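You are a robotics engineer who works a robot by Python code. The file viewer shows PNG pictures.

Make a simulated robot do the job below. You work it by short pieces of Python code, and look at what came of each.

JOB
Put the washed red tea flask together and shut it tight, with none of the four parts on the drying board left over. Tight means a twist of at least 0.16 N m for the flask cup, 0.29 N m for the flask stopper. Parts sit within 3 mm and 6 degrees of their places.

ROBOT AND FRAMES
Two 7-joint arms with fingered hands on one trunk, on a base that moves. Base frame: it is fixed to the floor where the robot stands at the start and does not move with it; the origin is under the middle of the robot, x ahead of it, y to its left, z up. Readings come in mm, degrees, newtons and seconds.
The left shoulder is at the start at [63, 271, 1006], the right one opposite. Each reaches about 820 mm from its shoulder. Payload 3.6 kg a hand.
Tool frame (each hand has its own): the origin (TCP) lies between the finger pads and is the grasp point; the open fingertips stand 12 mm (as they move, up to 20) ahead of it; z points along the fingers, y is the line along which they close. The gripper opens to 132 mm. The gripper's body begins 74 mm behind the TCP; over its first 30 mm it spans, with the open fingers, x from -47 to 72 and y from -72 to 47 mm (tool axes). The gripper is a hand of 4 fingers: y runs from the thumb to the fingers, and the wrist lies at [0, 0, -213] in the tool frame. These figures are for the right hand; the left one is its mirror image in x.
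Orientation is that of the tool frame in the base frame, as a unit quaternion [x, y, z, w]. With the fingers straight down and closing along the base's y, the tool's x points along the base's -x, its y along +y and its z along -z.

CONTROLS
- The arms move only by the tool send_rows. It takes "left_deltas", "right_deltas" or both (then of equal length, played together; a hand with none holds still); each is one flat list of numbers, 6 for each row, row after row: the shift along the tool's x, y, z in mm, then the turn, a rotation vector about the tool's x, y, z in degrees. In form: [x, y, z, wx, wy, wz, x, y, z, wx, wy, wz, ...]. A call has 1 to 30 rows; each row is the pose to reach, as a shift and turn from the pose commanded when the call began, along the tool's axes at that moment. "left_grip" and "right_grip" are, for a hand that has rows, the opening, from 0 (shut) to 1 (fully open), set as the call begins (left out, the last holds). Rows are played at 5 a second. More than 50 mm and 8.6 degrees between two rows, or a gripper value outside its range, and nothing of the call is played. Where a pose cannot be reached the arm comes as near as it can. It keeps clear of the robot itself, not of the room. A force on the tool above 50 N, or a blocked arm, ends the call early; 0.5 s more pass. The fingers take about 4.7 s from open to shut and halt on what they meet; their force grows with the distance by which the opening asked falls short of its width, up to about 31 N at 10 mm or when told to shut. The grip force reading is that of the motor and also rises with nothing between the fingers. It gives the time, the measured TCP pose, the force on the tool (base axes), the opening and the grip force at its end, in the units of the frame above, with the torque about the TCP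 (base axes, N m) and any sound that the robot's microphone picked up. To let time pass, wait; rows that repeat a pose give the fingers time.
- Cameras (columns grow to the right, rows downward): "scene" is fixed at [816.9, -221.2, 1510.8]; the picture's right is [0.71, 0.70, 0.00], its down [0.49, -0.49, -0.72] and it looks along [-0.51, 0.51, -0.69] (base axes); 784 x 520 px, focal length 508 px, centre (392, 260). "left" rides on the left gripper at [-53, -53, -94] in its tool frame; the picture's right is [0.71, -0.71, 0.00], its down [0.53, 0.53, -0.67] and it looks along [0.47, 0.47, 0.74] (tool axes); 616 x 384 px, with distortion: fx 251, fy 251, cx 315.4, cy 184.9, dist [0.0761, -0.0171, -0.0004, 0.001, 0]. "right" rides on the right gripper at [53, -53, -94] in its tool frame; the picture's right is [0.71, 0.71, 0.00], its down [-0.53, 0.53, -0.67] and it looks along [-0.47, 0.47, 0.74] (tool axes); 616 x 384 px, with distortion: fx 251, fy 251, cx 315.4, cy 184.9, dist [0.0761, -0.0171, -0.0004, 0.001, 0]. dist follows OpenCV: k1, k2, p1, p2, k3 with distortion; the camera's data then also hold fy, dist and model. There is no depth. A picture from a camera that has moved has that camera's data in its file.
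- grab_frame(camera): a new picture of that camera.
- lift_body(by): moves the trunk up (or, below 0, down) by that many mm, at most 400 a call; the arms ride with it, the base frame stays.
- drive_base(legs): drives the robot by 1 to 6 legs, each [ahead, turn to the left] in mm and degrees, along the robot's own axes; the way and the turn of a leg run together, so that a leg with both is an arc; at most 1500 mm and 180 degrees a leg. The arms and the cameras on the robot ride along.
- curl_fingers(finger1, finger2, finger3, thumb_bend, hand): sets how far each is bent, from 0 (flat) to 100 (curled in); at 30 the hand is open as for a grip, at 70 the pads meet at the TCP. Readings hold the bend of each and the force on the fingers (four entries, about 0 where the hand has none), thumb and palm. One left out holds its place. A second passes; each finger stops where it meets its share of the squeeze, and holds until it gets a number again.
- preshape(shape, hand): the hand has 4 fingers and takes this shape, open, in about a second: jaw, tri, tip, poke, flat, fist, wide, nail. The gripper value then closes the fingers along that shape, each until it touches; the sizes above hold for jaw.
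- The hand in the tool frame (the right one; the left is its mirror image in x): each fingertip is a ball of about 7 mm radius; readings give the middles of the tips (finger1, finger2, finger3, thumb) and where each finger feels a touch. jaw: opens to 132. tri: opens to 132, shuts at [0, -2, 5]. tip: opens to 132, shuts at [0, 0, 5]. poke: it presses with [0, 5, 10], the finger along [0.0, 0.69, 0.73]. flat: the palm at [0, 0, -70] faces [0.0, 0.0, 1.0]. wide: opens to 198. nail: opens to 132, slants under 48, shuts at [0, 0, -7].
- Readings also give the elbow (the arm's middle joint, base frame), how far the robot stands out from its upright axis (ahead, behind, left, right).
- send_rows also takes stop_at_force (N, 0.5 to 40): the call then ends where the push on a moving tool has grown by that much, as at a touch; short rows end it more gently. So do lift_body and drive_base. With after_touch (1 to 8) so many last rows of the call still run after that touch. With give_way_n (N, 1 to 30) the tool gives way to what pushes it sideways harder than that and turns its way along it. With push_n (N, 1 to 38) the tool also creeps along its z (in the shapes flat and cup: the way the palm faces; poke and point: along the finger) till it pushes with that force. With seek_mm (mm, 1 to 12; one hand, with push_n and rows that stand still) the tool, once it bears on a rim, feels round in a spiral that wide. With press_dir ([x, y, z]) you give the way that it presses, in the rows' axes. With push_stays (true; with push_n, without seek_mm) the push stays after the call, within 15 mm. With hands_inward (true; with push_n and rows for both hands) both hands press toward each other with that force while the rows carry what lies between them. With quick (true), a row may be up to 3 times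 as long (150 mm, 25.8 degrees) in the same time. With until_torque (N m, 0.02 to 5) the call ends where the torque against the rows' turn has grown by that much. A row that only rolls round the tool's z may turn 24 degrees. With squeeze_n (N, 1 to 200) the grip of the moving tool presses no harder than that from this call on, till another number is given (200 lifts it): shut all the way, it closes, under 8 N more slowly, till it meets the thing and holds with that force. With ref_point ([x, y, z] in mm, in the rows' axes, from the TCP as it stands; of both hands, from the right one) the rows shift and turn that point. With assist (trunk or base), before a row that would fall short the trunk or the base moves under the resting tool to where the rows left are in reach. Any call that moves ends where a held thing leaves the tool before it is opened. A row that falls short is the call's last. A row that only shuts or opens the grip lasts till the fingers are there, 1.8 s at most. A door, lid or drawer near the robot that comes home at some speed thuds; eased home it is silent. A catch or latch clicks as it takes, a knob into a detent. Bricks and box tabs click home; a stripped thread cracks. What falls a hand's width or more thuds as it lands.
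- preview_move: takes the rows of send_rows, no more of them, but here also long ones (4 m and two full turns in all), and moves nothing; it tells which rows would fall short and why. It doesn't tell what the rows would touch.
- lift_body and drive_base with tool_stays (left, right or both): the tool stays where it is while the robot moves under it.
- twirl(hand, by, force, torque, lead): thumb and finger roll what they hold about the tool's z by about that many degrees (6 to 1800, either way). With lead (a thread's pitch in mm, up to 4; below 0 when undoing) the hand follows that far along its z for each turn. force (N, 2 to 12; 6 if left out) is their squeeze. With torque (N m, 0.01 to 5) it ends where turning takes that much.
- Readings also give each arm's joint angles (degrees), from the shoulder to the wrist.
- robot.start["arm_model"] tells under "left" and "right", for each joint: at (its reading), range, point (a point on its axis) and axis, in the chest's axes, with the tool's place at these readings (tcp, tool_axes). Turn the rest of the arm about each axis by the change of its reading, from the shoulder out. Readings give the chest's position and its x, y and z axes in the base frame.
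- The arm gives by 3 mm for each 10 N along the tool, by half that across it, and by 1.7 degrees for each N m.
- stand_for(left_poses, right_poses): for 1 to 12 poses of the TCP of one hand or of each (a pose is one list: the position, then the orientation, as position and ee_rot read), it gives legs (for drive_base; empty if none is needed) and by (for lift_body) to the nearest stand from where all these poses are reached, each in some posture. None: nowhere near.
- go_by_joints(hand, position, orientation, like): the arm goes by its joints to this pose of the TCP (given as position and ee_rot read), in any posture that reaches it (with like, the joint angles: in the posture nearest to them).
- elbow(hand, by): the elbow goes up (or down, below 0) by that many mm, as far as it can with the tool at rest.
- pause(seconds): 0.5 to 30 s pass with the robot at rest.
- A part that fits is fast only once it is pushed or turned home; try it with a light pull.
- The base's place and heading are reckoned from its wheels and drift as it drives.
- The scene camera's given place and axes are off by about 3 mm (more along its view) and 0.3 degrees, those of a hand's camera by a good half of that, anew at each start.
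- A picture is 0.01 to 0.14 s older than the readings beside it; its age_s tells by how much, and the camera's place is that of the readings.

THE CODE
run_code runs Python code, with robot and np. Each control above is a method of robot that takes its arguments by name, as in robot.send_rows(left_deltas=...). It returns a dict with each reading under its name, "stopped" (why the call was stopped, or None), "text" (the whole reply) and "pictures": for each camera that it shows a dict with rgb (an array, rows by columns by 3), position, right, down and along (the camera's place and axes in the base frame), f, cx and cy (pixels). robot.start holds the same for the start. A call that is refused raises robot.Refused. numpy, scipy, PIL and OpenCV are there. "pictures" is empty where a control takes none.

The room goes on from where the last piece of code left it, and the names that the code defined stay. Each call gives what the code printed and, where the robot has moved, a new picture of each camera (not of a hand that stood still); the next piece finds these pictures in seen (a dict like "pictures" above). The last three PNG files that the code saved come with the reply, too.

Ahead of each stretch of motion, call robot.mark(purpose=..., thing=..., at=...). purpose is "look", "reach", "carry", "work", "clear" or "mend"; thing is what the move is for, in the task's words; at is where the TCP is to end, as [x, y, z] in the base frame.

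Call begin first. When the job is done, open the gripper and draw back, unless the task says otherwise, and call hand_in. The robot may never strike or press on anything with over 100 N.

Request:
begin()

```text
The code runs in /workdir/runs/start0.
clock: 0.0
left_position: [368.7, 444.9, 1074.4]
left_ee_rot: [0.001, 1.0, 0.0, 0.0]
left_force: [0.8, -0.1, 0.0]
left_torque: [0.0, 0.0, -0.01]
left_opening: 131.8
left_grip_force: 0.0
left_shape: jaw
left_bend: [30.0, 30.0, 30.0, 30.0]
left_finger forces: [0.1, 0.0, 0.0, 0.1, 0.0, 0.1]
left_fingertips: [[-73.1, 0.0, 4.7], [0.3, 71.9, 4.2], [73.2, 0.0, 4.3], [0.5, -72.3, 4.3]]
left_joint angles: [152.9, 96.9, -111.6, 94.5, -59.3, 115.2, -62.5]
left_elbow: [130.3, 539.9, 1149.8]
right_position: [290.2, 14.8, 1151.4]
right_ee_rot: [0.0, 1.0, -0.001, 0.0]
right_force: [0.7, 0.3, 1.0]
right_torque: [0.0, 0.04, 0.02]
right_opening: 132.2
right_grip_force: 0.1
right_shape: jaw
right_bend: [30.0, 30.0, 30.0, 30.0]
right_finger forces: [0.0, 0.0, 0.0, 0.0, 0.0, 0.1]
right_fingertips: [[72.3, 0.1, 5.5], [0.8, 71.7, 5.6], [-72.0, 0.2, 4.2], [-0.4, -72.6, 5.1]]
right_joint angles: [140.4, 29.4, -57.7, 74.5, 131.3, -115.2, 3.9]
right_elbow: [284.2, -235.6, 1225.8]
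trunk travel left (down, up): [-250.0, 426.0]
robot x, y, heading: [-0.2, 0.6, -0.3]
stands out: [449.0, 250.0, 612.0, 336.0]
chest position: [28.5, 1.1, 972.0]
chest axes: [[0.9904, 0.0, -0.138], [0.0, 1.0, -0.0001], [0.138, 0.0001, 0.9904]]
at 0 s; pictures: scene, right, left
```

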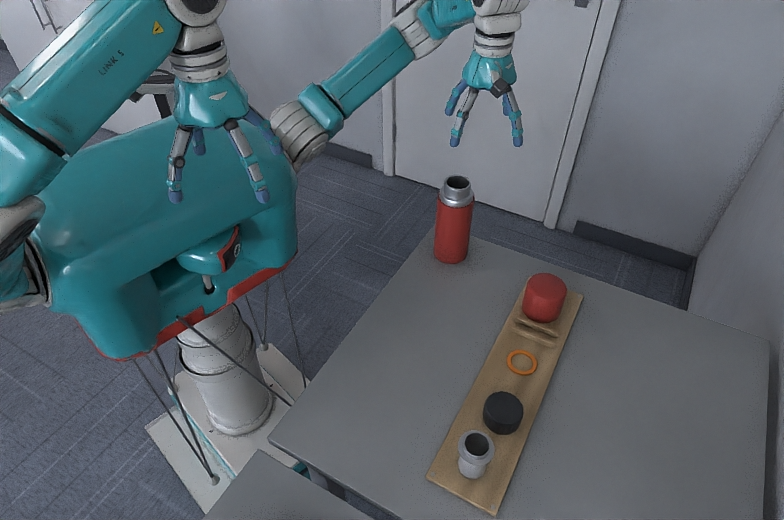

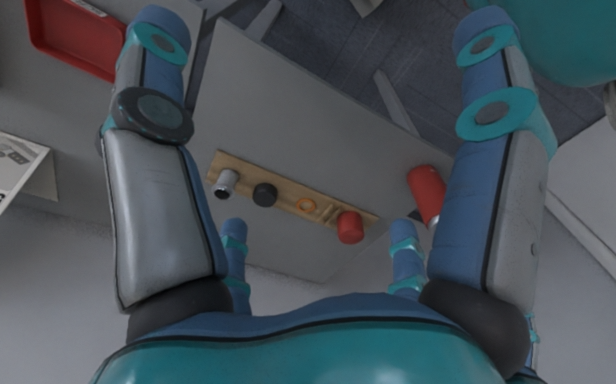

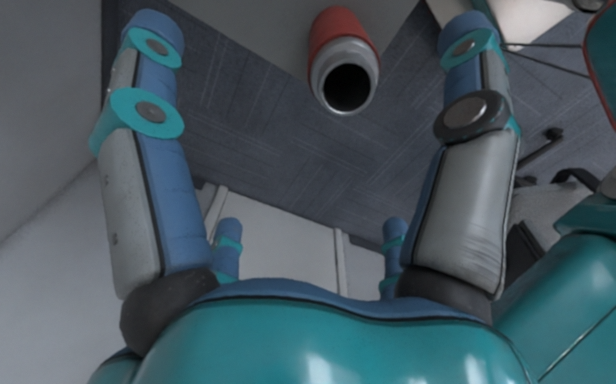

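```python
from PIL import Image
import cv2, json
P=robot.start['pictures']
for k,v in P.items():
    print(k,{a:(b if a!='rgb' else b.shape) for a,b in v.items()})
print({k:v for k,v in robot.start.items() if k not in('pictures','text')})
def crop(pic,box,s,name):
    im=Image.fromarray(pic['rgb']).crop(box)
    im=im.resize((im.width*s,im.height*s),Image.BICUBIC); im.save(name)
crop(P['scene'],(420,340,570,510),6,'a.png')
crop(P['scene'],(480,255,600,385),7,'b.png')
crop(P['scene'],(410,160,500,280),8,'c.png')
```

```text
scene {'position': array([ 816.9, -221.2, 1510.8]), 'right': array([0.7097, 0.7045, 0.    ]), 'down': array([ 0.4894, -0.493 , -0.7194]), 'along': array([-0.5068,  0.5105, -0.6946]), 'f': 508.4, 'cx': 392.0, 'cy': 260.0, 'age_s': 0.102, 'rgb': (520, 784, 3)}
right {'position': array([ 236.8,  -37.9, 1245.6]), 'right': array([-0.7079,  0.7063, -0.0009]), 'down': array([0.5248, 0.5269, 0.6686]), 'along': array([ 0.4727,  0.4729, -0.7436]), 'f': 251.0, 'cx': 315.4, 'cy': 184.9, 'fy': 251.0, 'dist': array([ 0.0761, -0.0171, -0.0004,  0.001 ,  0.    ]), 'model': 'radial', 'age_s': 0.042, 'rgb': (384, 616, 3)}
left {'position': array([ 421.1,  391.8, 1167.7]), 'right': array([-0.7065, -0.7077,  0.0016]), 'down': array([-0.5251,  0.5258,  0.6692]), 'along': array([-0.4744,  0.4719, -0.7431]), 'f': 251.0, 'cx': 315.4, 'cy': 184.9, 'fy': 251.0, 'dist': array([ 0.0761, -0.0171, -0.0004,  0.001 ,  0.    ]), 'model': 'radial', 'age_s': 0.039, 'rgb': (384, 616, 3)}
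{'stopped': None, 'clock': 0.0, 'left_position': [368.7, 444.9, 1074.4], 'left_ee_rot': [0.001, 1.0, 0.0, 0.0], 'left_force': [0.8, -0.1, 0.0], 'left_torque': [0.0, 0.0, -0.01], 'left_opening': 131.8, 'left_grip_force': 0.0, 'left_shape': 'jaw', 'left_bend': [30.0, 30.0, 30.0, 30.0], 'left_finger forces': [0.1, 0.0, 0.0, 0.1, 0.0, 0.1], 'left_fingertips': [[-73.1, 0.0, 4.7], [0.3, 71.9, 4.2], [73.2, 0.0, 4.3], [0.5, -72.3, 4.3]], 'left_joint angles': [152.9, 96.9, -111.6, 94.5, -59.3, 115.2, -62.5], 'left_elbow': [130.3, 539.9, 1149.8], 'right_position': [290.2, 14.8, 1151.4], 'right_ee_rot': [0.0, 1.0, -0.001, 0.0], 'right_force': [0.7, 0.3, 1.0], 'right_torque': [0.0, 0.04, 0.02], 'right_opening': 132.2, 'right_grip_force': 0.1, 'right_shape': 'jaw', 'right_bend': [30.0, 30.0, 30.0, 30.0], 'right_finger forces': [0.0, 0.0, 0.0, 0.0, 0.0, 0.1], 'right_fingertips': [[72.3, 0.1, 5.5], [0.8, 71.7, 5.6], [-72.0, 0.2, 4.2], [-0.4, -72.6, 5.1]], 'right_joint angles': [140.4, 29.4, -57.7, 74.5, 131.3, -115.2, 3.9], 'right_elbow': [284.2, -235.6, 1225.8], 'trunk travel left (down, up)': [-250.0, 426.0], 'robot x, y, heading': [-0.2, 0.6, -0.3], 'stands out': [449.0, 250.0, 612.0, 336.0], 'chest position': [28.5, 1.1, 972.0], 'chest axes': [[0.9904, 0.0, -0.138], [0.0, 1.0, -0.0001], [0.138, 0.0001, 0.9904]], 'arm_model': {'left': {'at': [152.89, 96.92, -111.62, 94.47, -59.31, 115.22, -62.48], 'range': [[-66.0, 170.0], [-23.0, 147.0], [-147.0, 147.0], [2.0, 144.0], [-164.0, 164.0], [-115.0, 115.0], [-172.0, 172.0]], 'point': [[19.0, 214.5, 1.4], [28.2, 271.3, 37.7], [35.7, 354.9, 79.1], [75.1, 539.8, 192.4], [147.0, 526.5, 255.6], [291.1, 444.6, 360.0], [298.7, 444.6, 305.5]], 'axis': [[0.0002, -0.9553, -0.2956], [-0.8905, -0.1347, 0.4347], [-0.0809, -0.8931, -0.4425], [0.6628,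 0.2834, -0.6931], [-0.7359, 0.4178, -0.5328], [0.4575, 0.8869, 0.0637], [-0.138, 0.0001, 0.9904]], 'slides': [False, False, False, False, False, False, False], 'tcp': [320.5, 444.6, 149.1], 'tool_axes': [[-0.9904, -0.0001, -0.138], [-0.0001, 1.0, -0.0001], [0.138, -0.0001, -0.9904]]}, 'right': {'at': [140.42, 29.36, -57.72, 74.47, 131.28, -115.23, 3.91], 'range': [[-66.0, 170.0], [-23.0, 147.0], [-147.0, 147.0], [2.0, 144.0], [-164.0, 164.0], [-115.0, 115.0], [-172.0, 172.0]], 'point': [[19.0, -214.6, 1.4], [31.8, -272.2, 35.4], [90.1, -270.2, 108.7], [217.2, -238.4, 285.7], [225.9, -161.9, 344.2], [202.3, 14.8, 425.2], [209.9, 14.8, 370.8]], 'axis': [[-0.0002, -0.9554, 0.2955], [0.7712, -0.1882, -0.6081], [0.6222, 0.0212, 0.7826], [-0.7238, -0.3652, 0.5854], [-0.1207, 0.9024, 0.4137], [0.9881, 0.069, 0.1378], [0.1381, 0.0002, -0.9904]], 'slides': [False, False, False, False, False, False, False], 'tcp': [231.7, 14.8, 214.4], 'tool_axes': [[-0.9904, -0.0007, -0.1381], [-0.0007, 1.0, 0.0001], [0.1381, 0.0002, -0.9904]]}}}
at 0 s; pictures: a.png, b.png, c.png
```

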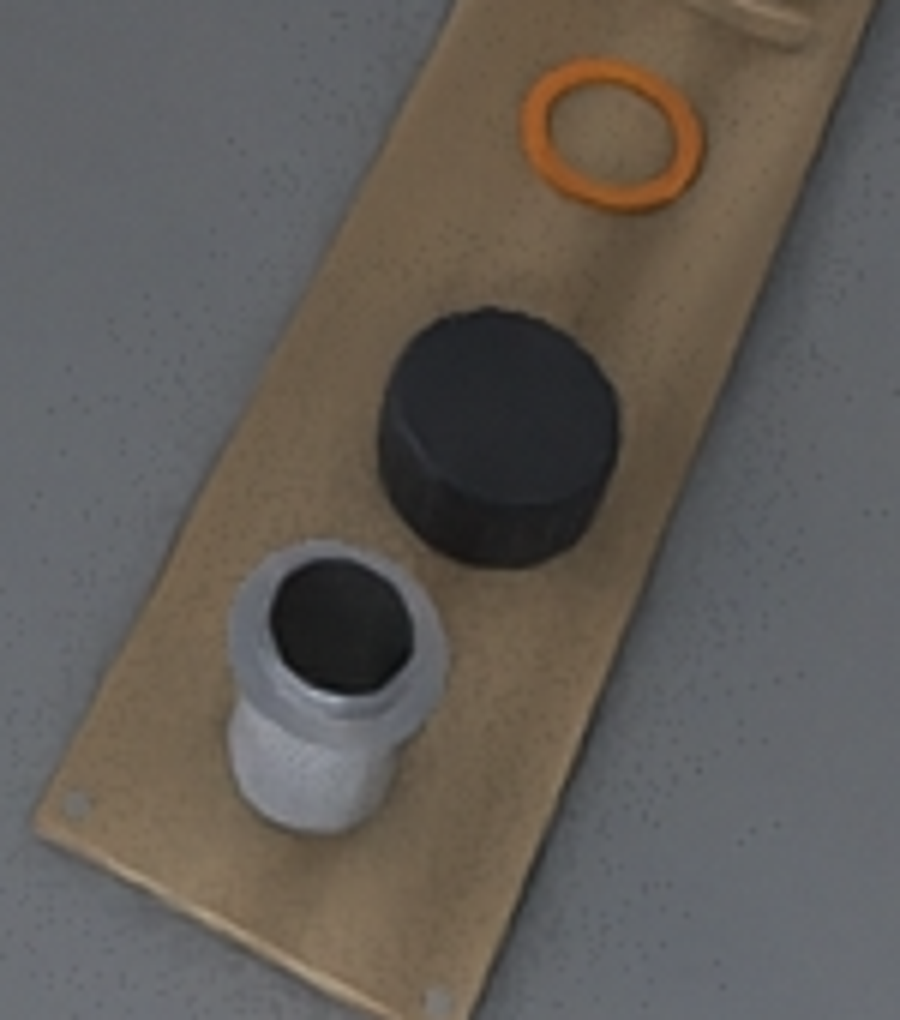

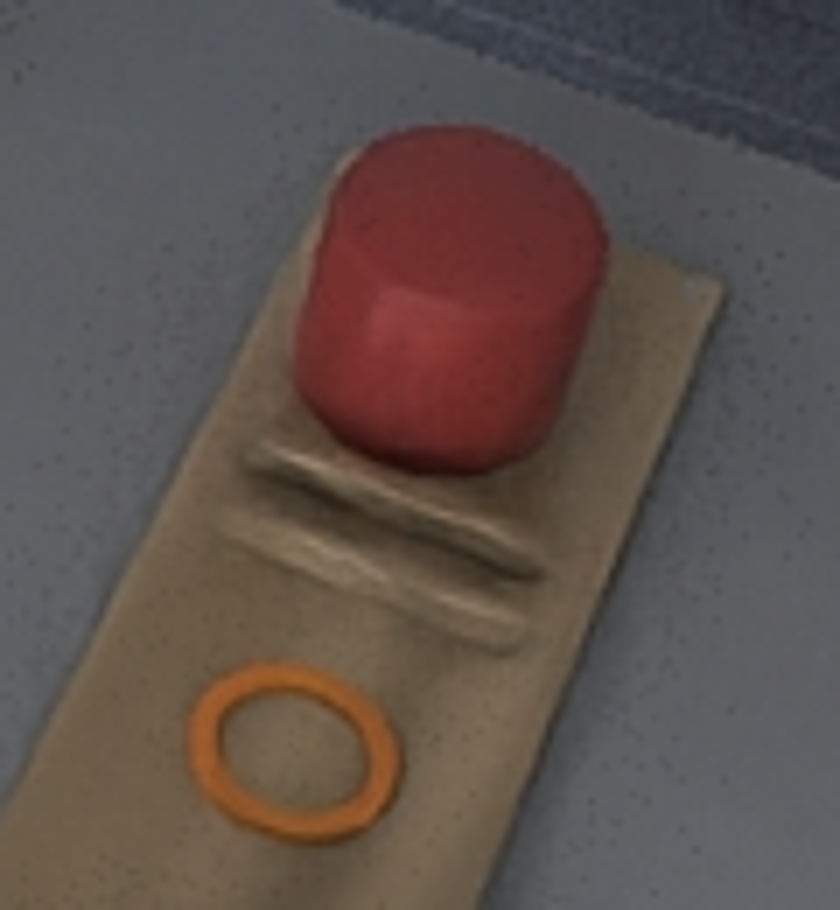

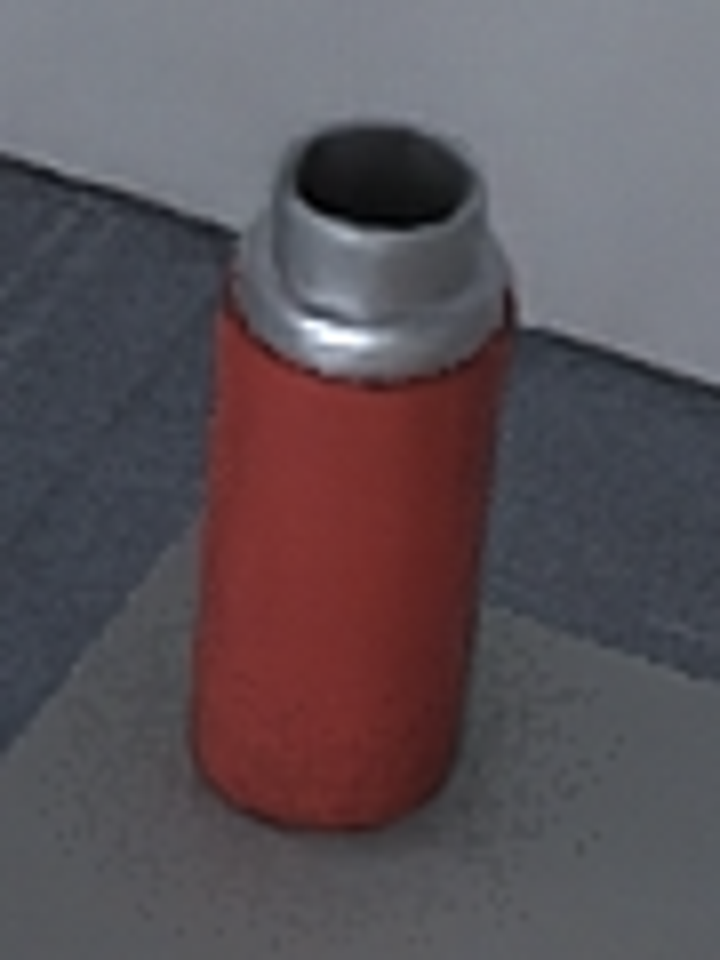

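```python
crop(P['right'],(195,140,395,260),6,'a.png')
crop(P['left'],(280,0,410,130),7,'b.png')
crop(P['right'],(0,0,616,384),2,'c.png')
```

```text
at 0 s; pictures: a.png, b.png, c.png
```

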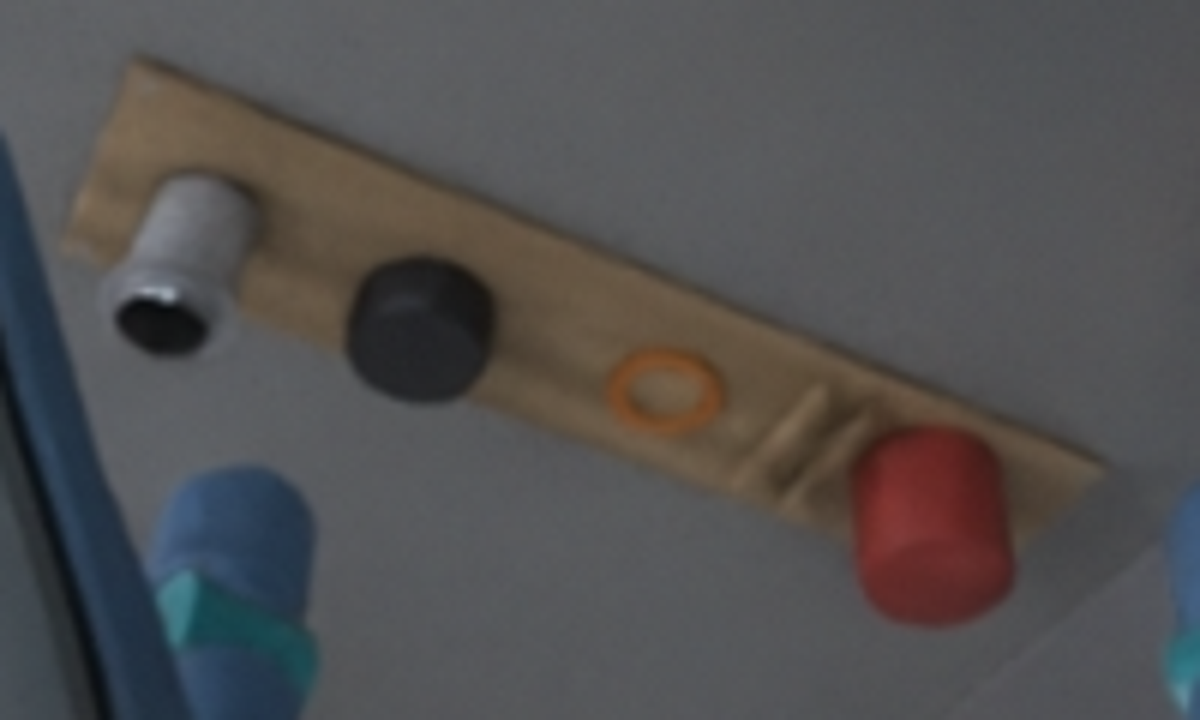

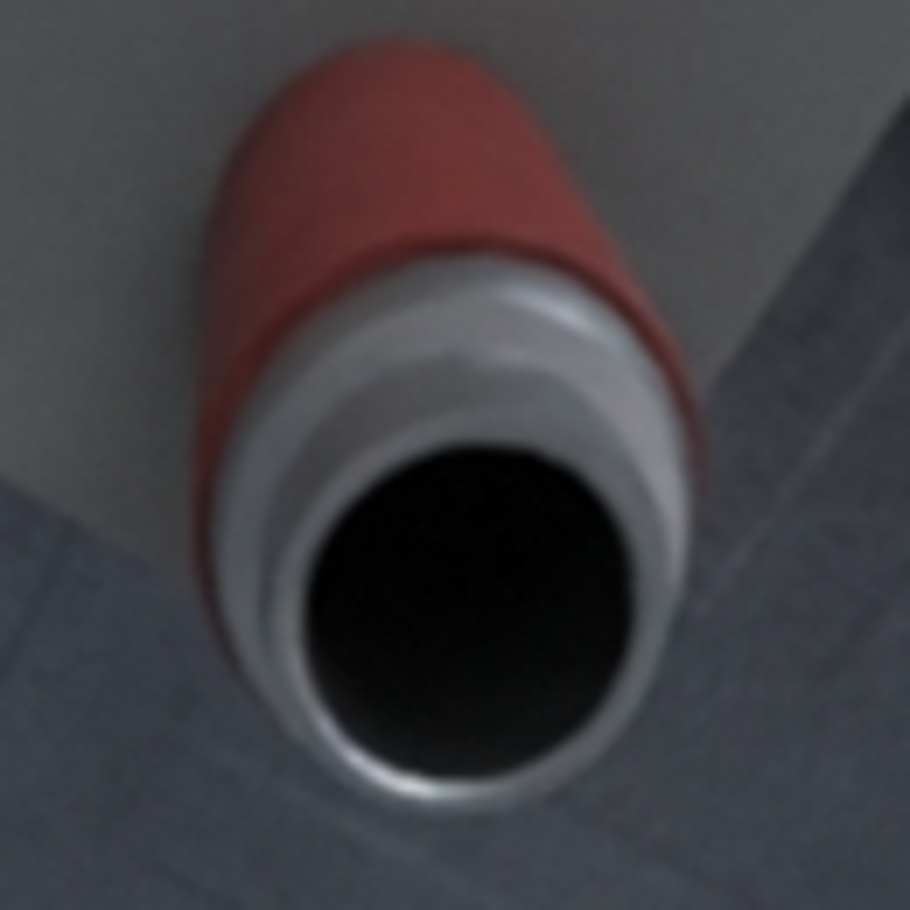

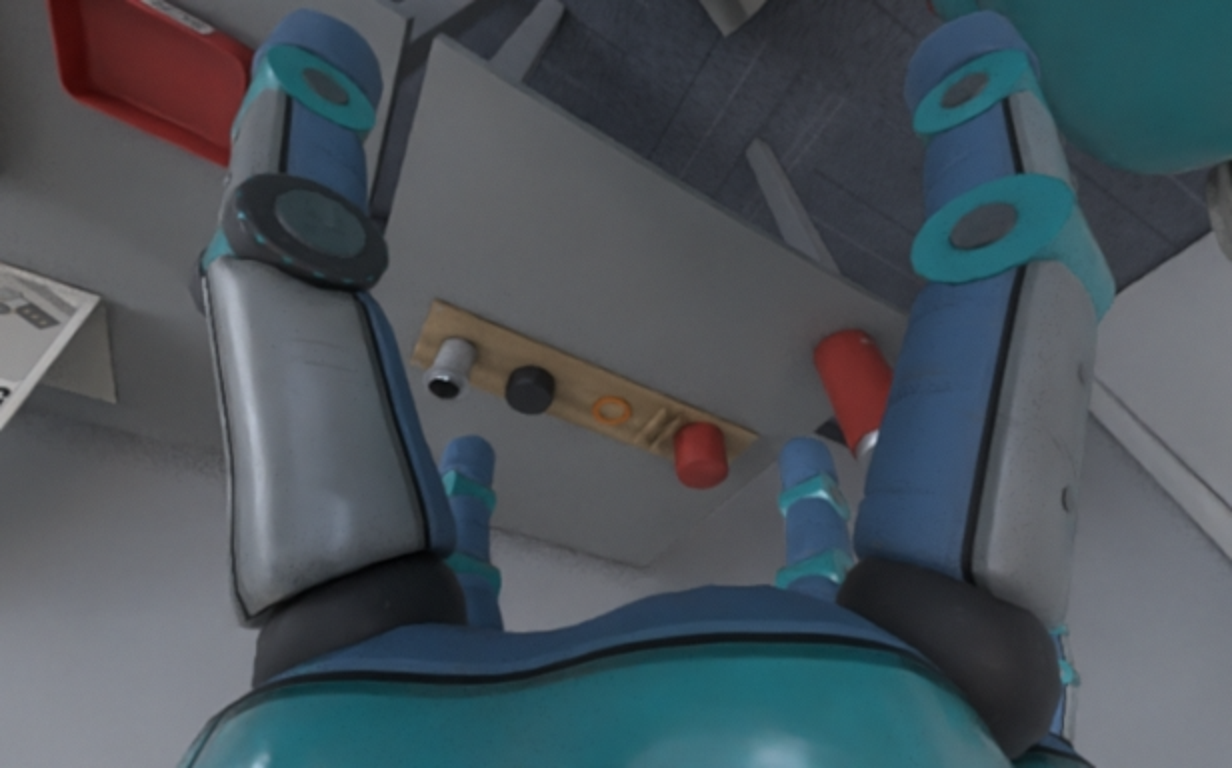

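```python
from scipy.spatial.transform import Rotation as Rot
from scipy.optimize import least_squares
def grab(cam,n=6):
    acc=None
    for i in range(n):
        r=robot.grab_frame(camera=cam); p=r['pictures'][cam]
        acc=p['rgb'].astype(float) if acc is None else acc+p['rgb']
    p=dict(p); p['rgb']=np.clip(acc/n+.5,0,255).astype(np.uint8); p['clock']=r.get('clock'); return p
def axes(p):
    M=np.array([p['right'],p['down'],p['along']],float)
    U,S,Vt=np.linalg.svd(M); return U@Vt
def Kd(p):
    K=np.array([[p['f'],0,p['cx']],[0,p.get('fy',p['f']),p['cy']],[0,0,1.]])
    return K,np.array(p.get('dist',np.zeros(5)),float)
def proj(p,X):
    X=np.atleast_2d(np.array(X,float)); Xc=(X-p['position'])@axes(p).T
    K,d=Kd(p)
    uv,_=cv2.projectPoints(Xc.reshape(-1,1,3),np.zeros(3),np.zeros(3),K,d)
    return uv.reshape(-1,2)
def ray(p,uv):
    K,d=Kd(p)
    n=cv2.undistortPoints(np.array(uv,float).reshape(-1,1,2),K,d).reshape(-1,2)
    v=np.c_[n,np.ones(len(n))]@axes(p)
    return v/np.linalg.norm(v,axis=1,keepdims=True)
def onz(p,uv,z):
    v=ray(p,uv); t=(z-p['position'][2])/v[:,2]
    return p['position']+v*t[:,None]
def tri(obs):
    A=np.zeros((3,3));b=np.zeros(3)
    for p,uv in obs:
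        v=ray(p,uv)[0];M=np.eye(3)-np.outer(v,v);A+=M;b+=M@p['position']
    X=np.linalg.solve(A,b)
    return X,[np.round(proj(p,X)[0]-uv,1) for p,uv in obs]
S0=grab('scene');R0=grab('right');L0=grab('left')
print(S0['clock'],L0['clock'])
def c2(box,s,x,y): return (box[0]+x/s-.5,box[1]+y/s-.5)
A=(420,340);Rb=(195,140);B=(480,255);C=(410,160);Lb=(280,0)
print('ring',tri([(S0,c2(A,6,612,135)),(R0,c2(Rb,6,665,392))]))
print('stopper top',tri([(S0,c2(A,6,504,406)),(R0,c2(Rb,6,418,350))]))
print('strainer top',tri([(S0,c2(A,6,342,626)),(R0,c2(Rb,6,161,327))]))
print('cup top',tri([(S0,c2(B,7,470,218)),(R0,c2(Rb,6,940,582))]))
print('board corner',tri([(S0,c2(A,6,35,826)),(R0,c2(Rb,6,135,58))]))
print('mouth',tri([(S0,c2(C,8,385,178)),(L0,c2(Lb,7,470,611))]))
print('table corner',tri([(S0,(268,440)),(R0,(219,17))]))
crop(S0,(440,415,510,490),14,'a.png')
crop(R0,(0,100,120,230),7,'b.png')
crop(S0,(0,0,784,520),2,'c.png')
```

```text
None None
ring (array([614.74651375, 301.99919487, 765.60797824]), [array([-0.5,  0.7]), array([0.3, 0.4])])
stopper top (array([650.11602209, 192.50664177, 791.52901509]), [array([-0.9,  1. ]), array([0.5, 0.7])])
strainer top (array([667.14823923,  94.47171744, 836.20409108]), [array([-0.8,  0.9]), array([0.5, 0.6])])
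cup top (array([568.03463675, 432.74449128, 826.93662787]), [array([-0.2,  0.3]), array([0.2, 0.2])])
board corner (array([628.34117581,  36.43314417, 759.60189977]), [array([-1. ,  0.8]), array([0.5, 0.7])])
mouth (array([342.93312892, 432.12821097, 947.49593547]), [array([-0.3, -0.1]), array([-0.7, -0.3])])
table corner (array([406.97183806, -90.80429766, 744.02705604]), [array([-1.4,  0.6]), array([1. , 1.6])])
at 0 s; pictures: a.png, b.png, c.png
```

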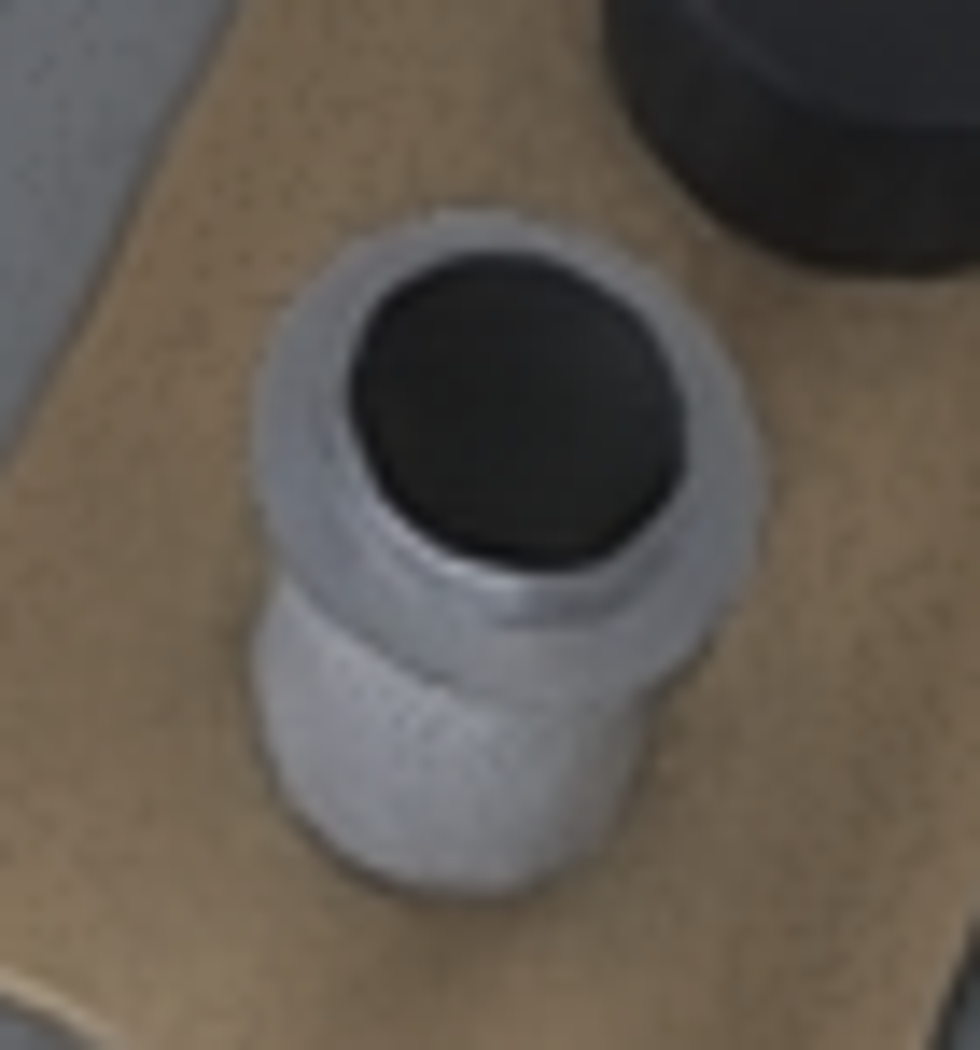

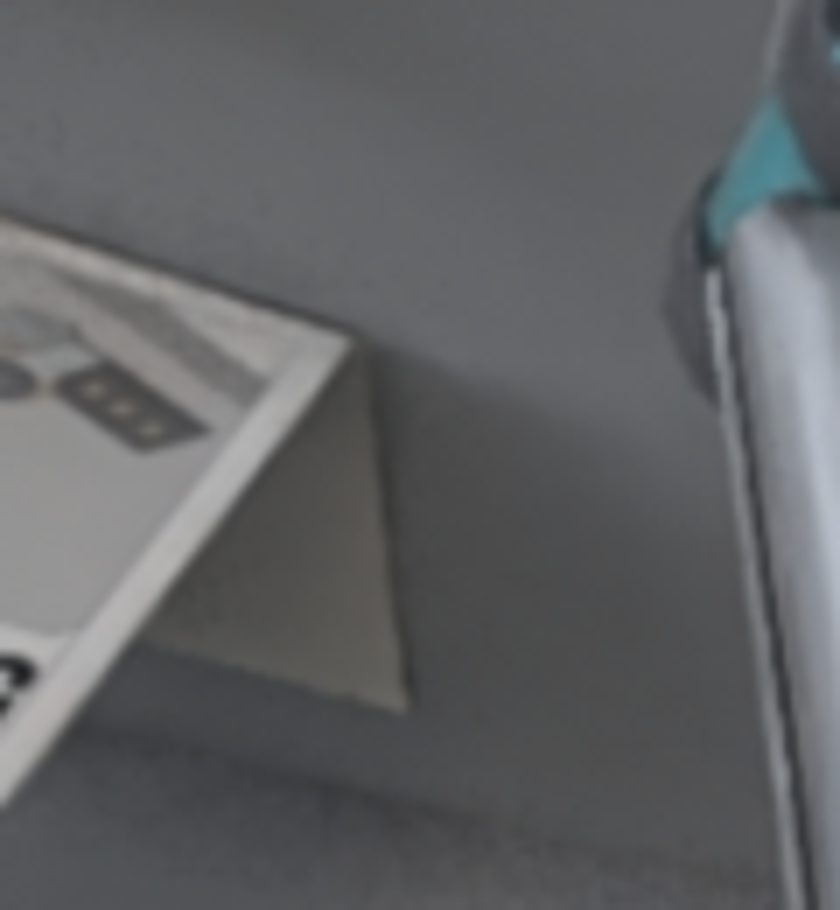

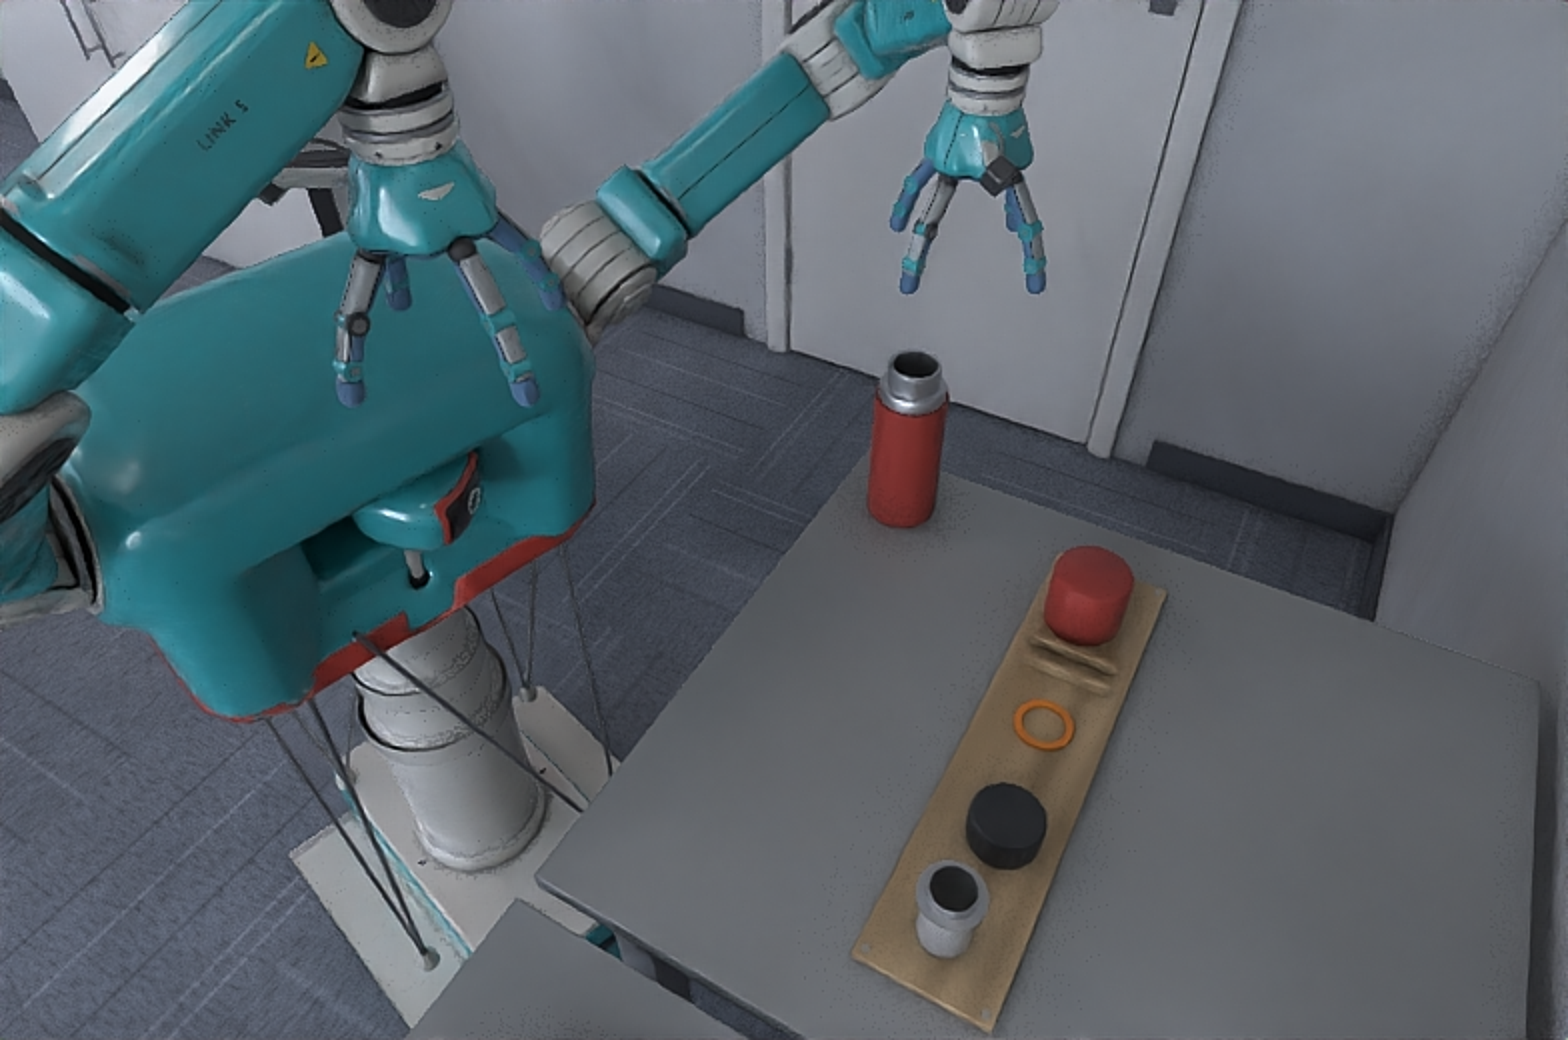

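```python
from PIL import ImageDraw
def circ(c,r,n=72):
    t=np.linspace(0,2*np.pi,n+1); return np.c_[c[0]+r*np.cos(t),c[1]+r*np.sin(t),np.full(n+1,c[2])]
def fitc(p,uvs,z):
    X=onz(p,uvs,z)[:,:2]
    f=least_squares(lambda q:np.linalg.norm(X-q[:2],axis=1)-q[2],[*X.mean(0),20]); return np.round(f.x,1),np.round(np.abs(f.fun).max(),2)
def over(p,box,s,name,cs,gain=1.0):
    im=Image.fromarray(np.clip(p['rgb']*gain,0,255).astype(np.uint8)).crop(box); im=im.resize((im.width*s,im.height*s),Image.BICUBIC)
    d=ImageDraw.Draw(im)
    for c,r in cs:
        uv=(proj(p,circ(c,r))+.5-box[:2])*s
        for q in uv: d.ellipse([q[0]-1.2,q[1]-1.2,q[0]+1.2,q[1]+1.2],fill=(0,255,0))
    if name: im.save(name)
    return im
D=(440,415)
print('str hole',fitc(S0,[c2(D,14,*q) for q in [(350,390),(500,251),(686,420),(540,572),(400,510),(640,310),(400,285),(650,520)]],836))
print('flange',fitc(S0,[c2(D,14,*q) for q in [(250,450),(480,206),(767,480),(530,708),(320,612),(680,300),(310,285),(715,630)]],829))
print('ring out',fitc(S0,[c2(B,7,*q) for q in [(187,740),(280,661),(404,765),(310,843),(215,805),(370,695)]],764))
print('ring in',fitc(S0,[c2(B,7,*q) for q in [(220,745),(285,690),(370,762),(305,815),(245,795),(345,712)]],765))
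print('stopper',fitc(S0,[c2(A,6,*q) for q in [(390,400),(490,307),(620,420),(520,504),(430,470),(580,340)]],792))
print('cup',fitc(S0,[c2(B,7,*q) for q in [(330,210),(450,124),(608,235),(490,310),(380,280),(570,165)]],827))
print('mouth in',fitc(L0,[c2(Lb,7,*q) for q in [(305,625),(485,443),(634,600),(450,778),(360,490),(590,485),(580,728),(345,730)]],947.5))
print('mouth out',fitc(L0,[c2(Lb,7,*q) for q in [(270,625),(485,408),(670,600),(450,812),(330,470),(605,755),(320,755)]],947.5))
print('mouth in S',fitc(S0,[c2(C,8,*q) for q in [(295,178),(385,126),(476,180),(385,230)]],947.5))
cs=[((343,432,947.5),22),((343,432,947.5),26.5),((343,432,922),26.5),((343,432,922),33),((343,432,908),37),((343,432,750),37)]
i1=over(S0,(410,160,500,280),8,None,cs,1.4); i2=over(L0,(280,0,410,130),7,None,cs,1.4)
def side(ims,name):
    W=sum(i.width for i in ims);H=max(i.height for i in ims);o=Image.new('RGB',(W,H));x=0
    for i in ims:o.paste(i,(x,0));x+=i.width
    o.save(name)
side([i1,i2],'a.png')
```

```text
str hole (array([666.9,  96.7,  16.6]), np.float64(0.28))
flange (array([667.6,  95.3,  25.7]), np.float64(0.72))
ring out (array([613.8, 305.7,  27.2]), np.float64(0.62))
ring in (array([614.3, 304.5,  18.8]), np.float64(0.57))
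stopper (array([649.7, 195.5,  29.2]), np.float64(0.74))
cup (array([566.8, 434.2,  35.2]), np.float64(1.72))
mouth in (array([341.4, 432.8,  20.4]), np.float64(0.44))
mouth out (array([340.9, 433.1,  24.8]), np.float64(0.68))
mouth in S (array([343.5, 432.5,  21.3]), np.float64(0.11))
at 0 s; pictures: a.png
```

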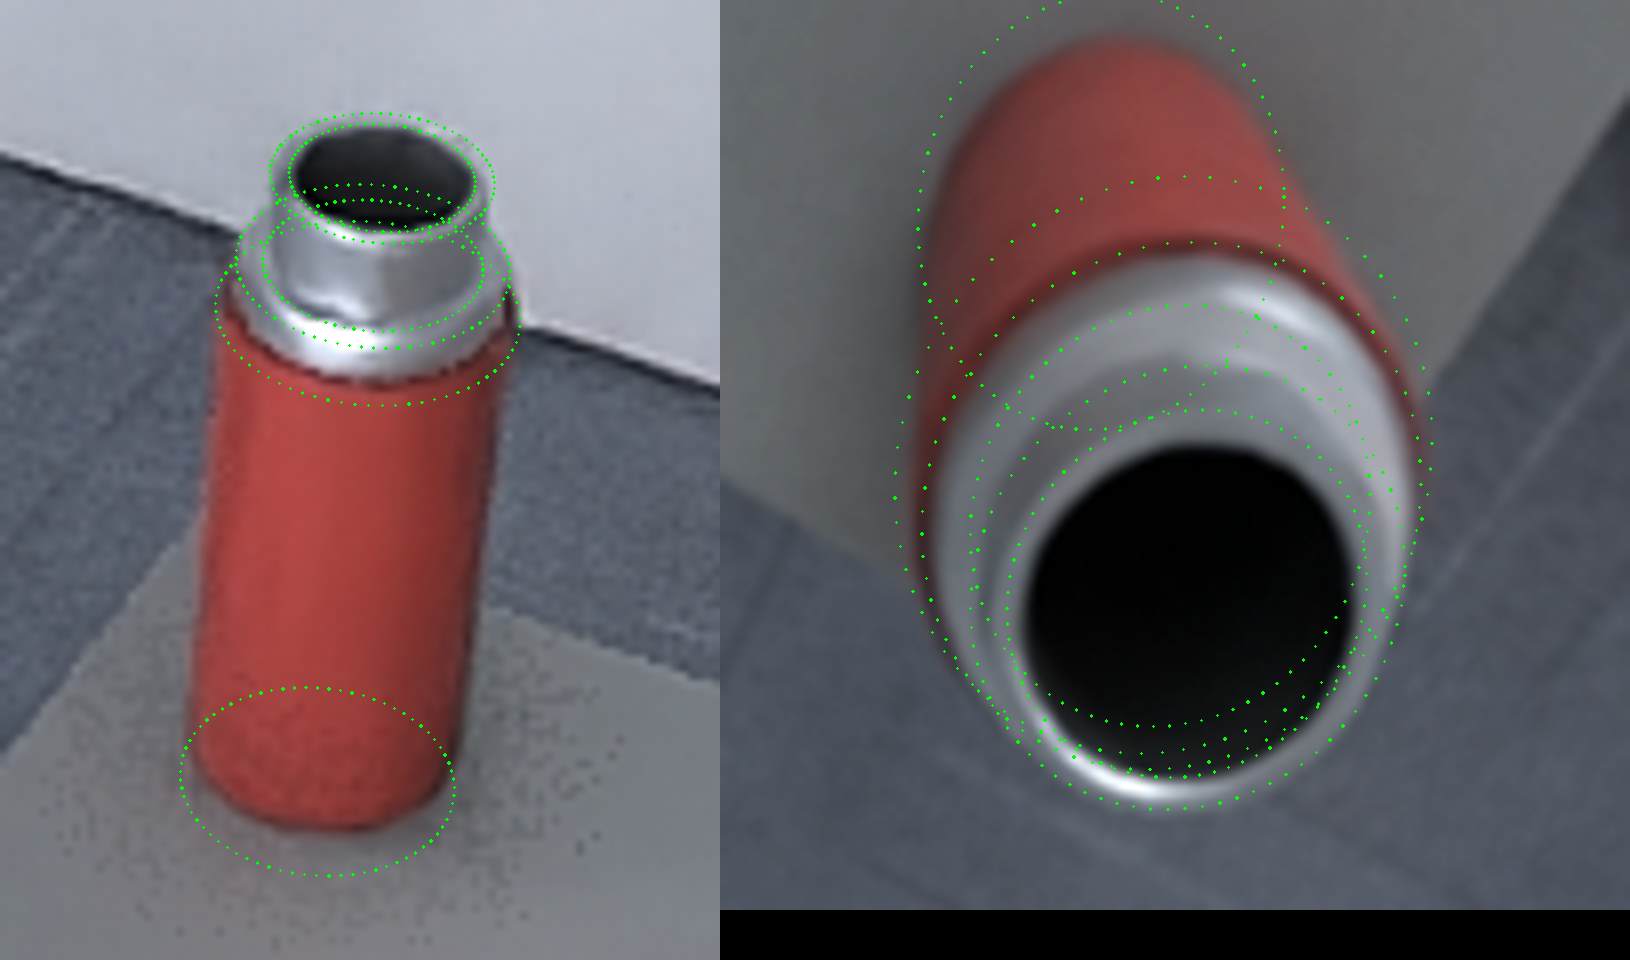

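```python
np.set_printoptions(precision=1,suppress=True,linewidth=160)
print('door foot',onz(S0,[(395,178),(550,228),(690,268),(330,158)],0))
print('table corners',onz(S0,[(268,440),(436,228),(769,341),(765,500)],755))
print('table corners L',onz(L0,[(280,67),(410,13),(380,56),(200,30)],755))
print('table feet',onz(R0,[(378,72),(275,3),(410,130)],30))
for z in (100,200,300): print('plate',z,onz(S0,[(145,428),(270,345),(208,513),(305,385),(178,372)],z))
print('plate L',onz(L0,[(520,52),(575,12)],200), 'chair',onz(L0,[(555,135),(520,168)],50))
def Rdown(yaw): # tool z down, yaw about base z from the default
    return Rot.from_euler('z',yaw,degrees=True)*Rot.from_quat([0,1,0,0])
def Rside(az,pitch=0):
    # left hand: z along azimuth az (pitched down), camera corner (-x,-y) on top
    a=np.radians(az);p=np.radians(pitch)
    z=np.array([np.cos(a)*np.cos(p),np.sin(a)*np.cos(p),-np.sin(p)])
    up=np.array([0,0,1.])-z*z[2];up/=np.linalg.norm(up)
    s=np.cross(z,up)
    x=(-up+s)/np.sqrt(2); y=np.cross(z,x)
    assert np.dot(-(x+y),up)>1.4,(x,y)
    return Rot.from_matrix(np.c_[x,y,z])
def pose(p,R): return [float(v) for v in p]+[float(v) for v in R.as_quat()]
for az in (0,20,-30):
  for yaw in (45,90):
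    rp=[pose(p,Rdown(yaw)) for p in [(667,96,830),(650,195,785),(614,305,772),(567,434,810),(342,432,1050),(342,432,955)]]
    lp=[pose((342,432,835),Rside(az))]
    r=robot.stand_for(left_poses=lp,right_poses=rp); print(az,yaw,r['text'])
```

```text
door foot [[ -701.6  1330.3     0. ]
 [   79.2  1548.2     0. ]
 [  639.   1738.5     0. ]
 [-1081.6  1216.1     0. ]]
table corners [[413.5 -90.5 755. ]
 [262.7 480.1 755. ]
 [907.9 670.2 755. ]
 [995.9 359.5 755. ]]
table corners L [[368.6 520.2 755. ]
 [287.1 346.1 755. ]
 [272.5 403.4 755. ]
 [476.  562.8 755. ]]
table feet [[316.4 445.4  30. ]
 [453.3 -44.1  30. ]
 [369.1 812.9  30. ]]
plate 100 [[-227.  -213.1  100. ]
 [-213.7  227.3  100. ]
 [ 119.8 -207.5  100. ]
 [  -5.3  213.9  100. ]
 [-337.   -46.9  100. ]]
plate 200 [[-153.  -213.7  200. ]
 [-140.7  195.5  200. ]
 [ 169.2 -208.5  200. ]
 [  52.9  183.   200. ]
 [-255.2  -59.3  200. ]]
plate 300 [[ -79.  -214.3  300. ]
 [ -67.6  163.7  300. ]
 [ 218.6 -209.4  300. ]
 [ 111.2  152.2  300. ]
 [-173.4  -71.6  300. ]]
plate L [[-258.2   87.8  200. ]
 [-254.7  -59.6  200. ]] chair [[-886.    47.7   50. ]
 [-992.8  227.8   50. ]]
0 45 legs: [[0.0, 76.0], [309.2, 0.0], [0.0, -46.0]]
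by: 100.0
0 90 legs: [[0.0, 76.0], [309.2, 0.0], [0.0, -46.0]]
by: 100.0
20 45 legs: [[0.0, 76.0], [309.2, 0.0], [0.0, -46.0]]
by: 100.0
20 90 legs: [[0.0, 76.0], [309.2, 0.0], [0.0, -46.0]]
by: 100.0
-30 45 legs: [[0.0, 76.0], [309.2, 0.0], [0.0, -46.0]]
by: 100.0
-30 90 legs: [[0.0, 76.0], [309.2, 0.0], [0.0, -46.0]]
by: 100.0
at 0 s; pictures: scene
```

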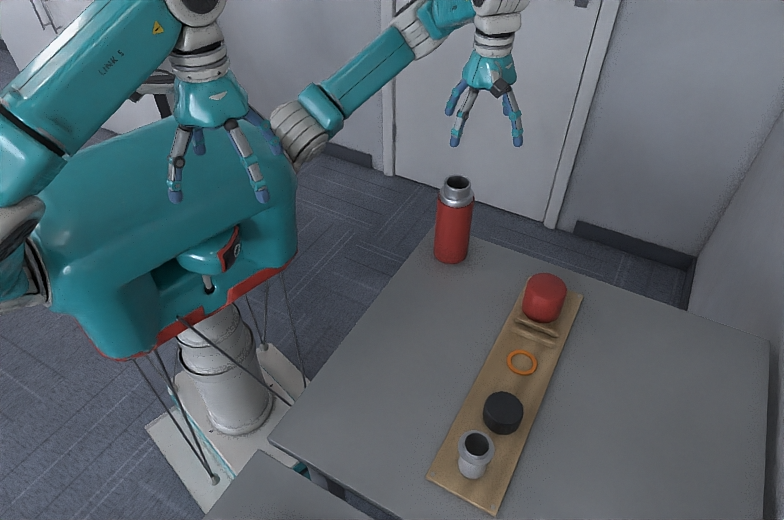

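```python
AM=robot.start['arm_model']
def rotm(a,t):
    K=np.array([[0,-a[2],a[1]],[a[2],0,-a[0]],[-a[1],a[0],0]]);return np.eye(3)+np.sin(t)*K+(1-np.cos(t))*K@K
AMn={h:{k:np.array(v,float) for k,v in AM[h].items()} for h in AM}
for h in AMn: AMn[h]['axis']/=np.linalg.norm(AMn[h]['axis'],axis=1,keepdims=True)
def fk(h,q):
    m=AMn[h];R=np.eye(3);t=np.zeros(3);pts=[]
    for i in range(7):
        p=m['point'][i];pts.append(R@p+t)
        Ri=rotm(m['axis'][i],np.radians(q[i]-m['at'][i]))
        t=t+R@(p-Ri@p);R=R@Ri
    return R@m['tcp']+t,R@m['tool_axes'].T,np.array(pts)
CH0=(np.array(robot.start['chest position']),np.array(robot.start['chest axes']).T)
def chest_at(x,y,hd,lift):
    Rz=rotm([0,0,1],np.radians(hd));return Rz@CH0[0]+[x,y,lift],Rz@CH0[1]
def ik(h,ch,p,R,q0,w=0.02):
    lo,hi=AMn[h]['range'].T
    pc=ch[1].T@(np.array(p)-ch[0]);Rc=ch[1].T@R.as_matrix()
    mid=(lo+hi)/2;hf=(hi-lo)/2
    def f(q):
        a,b,_=fk(h,q);E=b@Rc.T
        return np.r_[a-pc,200*Rot.from_matrix(E).as_rotvec(),3*((q-mid)/hf)**5]
    s=least_squares(f,np.clip(q0,lo+.5,hi-.5),bounds=(lo,hi),max_nfev=60)
    pts=fk(h,s.x)[2]@ch[1].T+ch[0]
    return s.x,np.linalg.norm(s.fun[:6]),pts
qL=np.array(robot.start['left_joint angles']);qR=np.array(robot.start['right_joint angles'])
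a,b,pts=fk('left',qL);print(CH0[1]@a+CH0[0],CH0[1]@b, np.linalg.norm(pts[3]-pts[1]),np.linalg.norm(pts[5]-pts[3]))
T=[(667,96,830),(650,195,785),(614,305,772),(567,434,810),(567,434,900),(342,432,1050),(342,432,955)]
for st in [(40,130,45,80),(50,200,40,80),(30,230,35,80),(75,300,30,100)]:
    ch=chest_at(*st);print(st)
    for p in T:
        q,e,pts=ik('right',ch,p,Rdown(st[2]),qR);print('  R',p,q,round(e,1),pts[3])
    for az in(-30,0):
        q,e,pts=ik('left',ch,(342,432,840),Rside(az,10),[20,30,0,90,0,0,0]);print('  L',az,q,round(e,1),pts[3])
```

```text
[ 366.5  445.4 1075.5] [[-1.  0.  0.]
 [ 0.  1.  0.]
 [-0.  0. -1.]] 313.4070048502479 289.4974969638264
(40, 130, 45, 80)
  R (667, 96, 830) [ 75.2  96.8 -78.5 108.3  98.1 -72.8 -62.3] 0.0 [ 557.1 -159.2 1124. ]
  R (650, 195, 785) [ 79.1  78.7 -83.1 100.9  92.9 -71.4 -51.1] 0.0 [ 591.7  -73.8 1088.2]
  R (614, 305, 772) [ 85.5  60.  -86.5  89.7  92.7 -72.5 -43. ] 0.0 [ 594.6   29.1 1070.3]
  R (567, 434, 810) [ 96.   38.  -89.   67.1  99.9 -77.1 -42.7] 0.0 [ 549.5  151.3 1082.3]
  R (567, 434, 900) [106.6  40.9 -92.1  67.3 108.9 -82.4 -44.3] 0.0 [ 542.8  147.  1141.7]
  R (342, 432, 1050) [129.2  33.8 -85.6  83.5 124.  -89.2 -14.8] 0.0 [ 465.9  170.7 1250.4]
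  R (342, 432, 955) [119.5  32.4 -86.9  91.9 114.3 -81.   -8.9] 0.0 [ 489.   184.9 1201. ]
  L -30 [ 23.3  21.7 -26.  115.4  74.  -47.7  95. ] 0.0 [-108.7  513.1  772.9]
  L 0 [  6.3   3.1 -29.7 127.7  18.9 -46.1 120.9] 0.0 [-115.4  377.1  737.5]
(50, 200, 40, 80)
  R (667, 96, 830) [ 72.   99.5 -76.2 110.1  98.3 -72.2 -63.4] 0.0 [ 531.  -145.2 1127.1]
  R (650, 195, 785) [ 77.4  82.  -82.1 105.9  91.9 -70.9 -49.5] 0.0 [ 576.1  -68.8 1091.4]
  R (614, 305, 772) [ 84.6  63.8 -86.5  98.2  90.8 -71.8 -38. ] 0.0 [ 594.1   30.5 1074.5]
  R (567, 434, 810) [ 96.3  43.  -89.6  81.2  98.2 -75.3 -33.5] 0.0 [ 569.7  152.9 1091.8]
  R (567, 434, 900) [107.5  46.2 -91.9  81.4 108.  -80.3 -35.6] 0.0 [ 561.   147.4 1152.7]
  R (342, 432, 1050) [129.5  38.2 -81.4  96.9 124.6 -87.7  -5. ] 0.0 [ 487.9  182.1 1257.8]
  R (342, 432, 955) [120.4  35.8 -84.6 105.  114.  -79.2   1. ] 0.0 [ 509.   199.5 1210.3]
  L -30 [ 11.   13.8 -26.6 127.4  56.4 -52.  101.2] 0.0 [-97.3 523.1 745.8]
  L 0 [ -5.9  -0.7 -39.5 134.1   2.2 -44.2 124.2] 0.0 [-121.8  397.4  742.5]
(30, 230, 35, 80)
  R (667, 96, 830) [ 77.8  93.1 -80.6 101.5  99.  -73.7 -65.4] 0.0 [ 501.5 -128.9 1119.1]
  R (650, 195, 785) [ 79.8  77.1 -83.4  98.3  93.4 -71.7 -52.2] 0.0 [ 541.1  -58.1 1086.5]
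  R (614, 305, 772) [ 85.7  60.1 -86.8  92.1  92.2 -72.3 -40.5] 0.0 [ 558.6   34.4 1071.4]
  R (567, 434, 810) [ 96.7  39.9 -89.6  76.7  98.9 -75.8 -34.9] 0.0 [ 538.4  153.7 1089.1]
  R (567, 434, 900) [107.6  43.1 -91.8  76.9 108.4 -80.8 -36.9] 0.0 [ 529.9  149.3 1149.7]
  R (342, 432, 1050) [129.5  38.9 -81.3  97.7 124.7 -87.6  -4.8] 0.0 [ 466.3  170.6 1258.2]
  R (342, 432, 955) [120.3  36.5 -84.6 105.8 114.  -79.1   1.2] 0.0 [ 488.8  186.3 1210.8]
  L -30 [  7.9  10.8 -28.2 129.6  47.3 -51.  105.1] 0.0 [-95.2 541.1 741.2]
  L 0 [ -8.4  -3.3 -43.1 133.2  -9.  -42.5 129.7] 0.0 [-126.   420.5  746.7]
(75, 300, 30, 100)
  R (667, 96, 830) [ 69.1  97.1 -75.5 109.1  96.3 -70.4 -62.4] 0.0 [ 496.6 -118.4 1136.6]
  R (650, 195, 785) [ 74.1  80.9 -81.2 108.3  88.6 -69.4 -46. ] 0.0 [ 547.6  -55.8 1099.8]
  R (614, 305, 772) [ 81.8  63.6 -86.3 105.   86.2 -70.6 -30.9] 0.0 [ 580.8   34.5 1082.5]
  R (567, 434, 810) [ 94.8  43.8 -90.   94.1  93.6 -73.  -21.2] 0.0 [ 580.4  156.8 1105.2]
  R (567, 434, 900) [106.5  47.8 -91.   95.4 104.7 -77.1 -23.4] 0.0 [ 571.6  150.3 1170. ]
  R (342, 432, 1050) [127.8  40.  -74.9 113.4 124.  -84.5  10.3] 0.0 [ 510.   196.6 1274.3]
  R (342, 432, 955) [119.8  36.  -81.8 120.6 111.2 -75.6  16.6] 0.0 [ 528.   218.9 1229.1]
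  L -30 [-11.8   6.5 -36.7 137.4  35.2 -47.3  98.3] 0.1 [-108.4  541.6  769.6]
  L 0 [-30.8  -4.2 -54.2 133.8 -24.3 -27.4 128.7] 0.0 [-150.6  432.1  815.6]
at 0 s; pictures: none, as the robot has not moved
```

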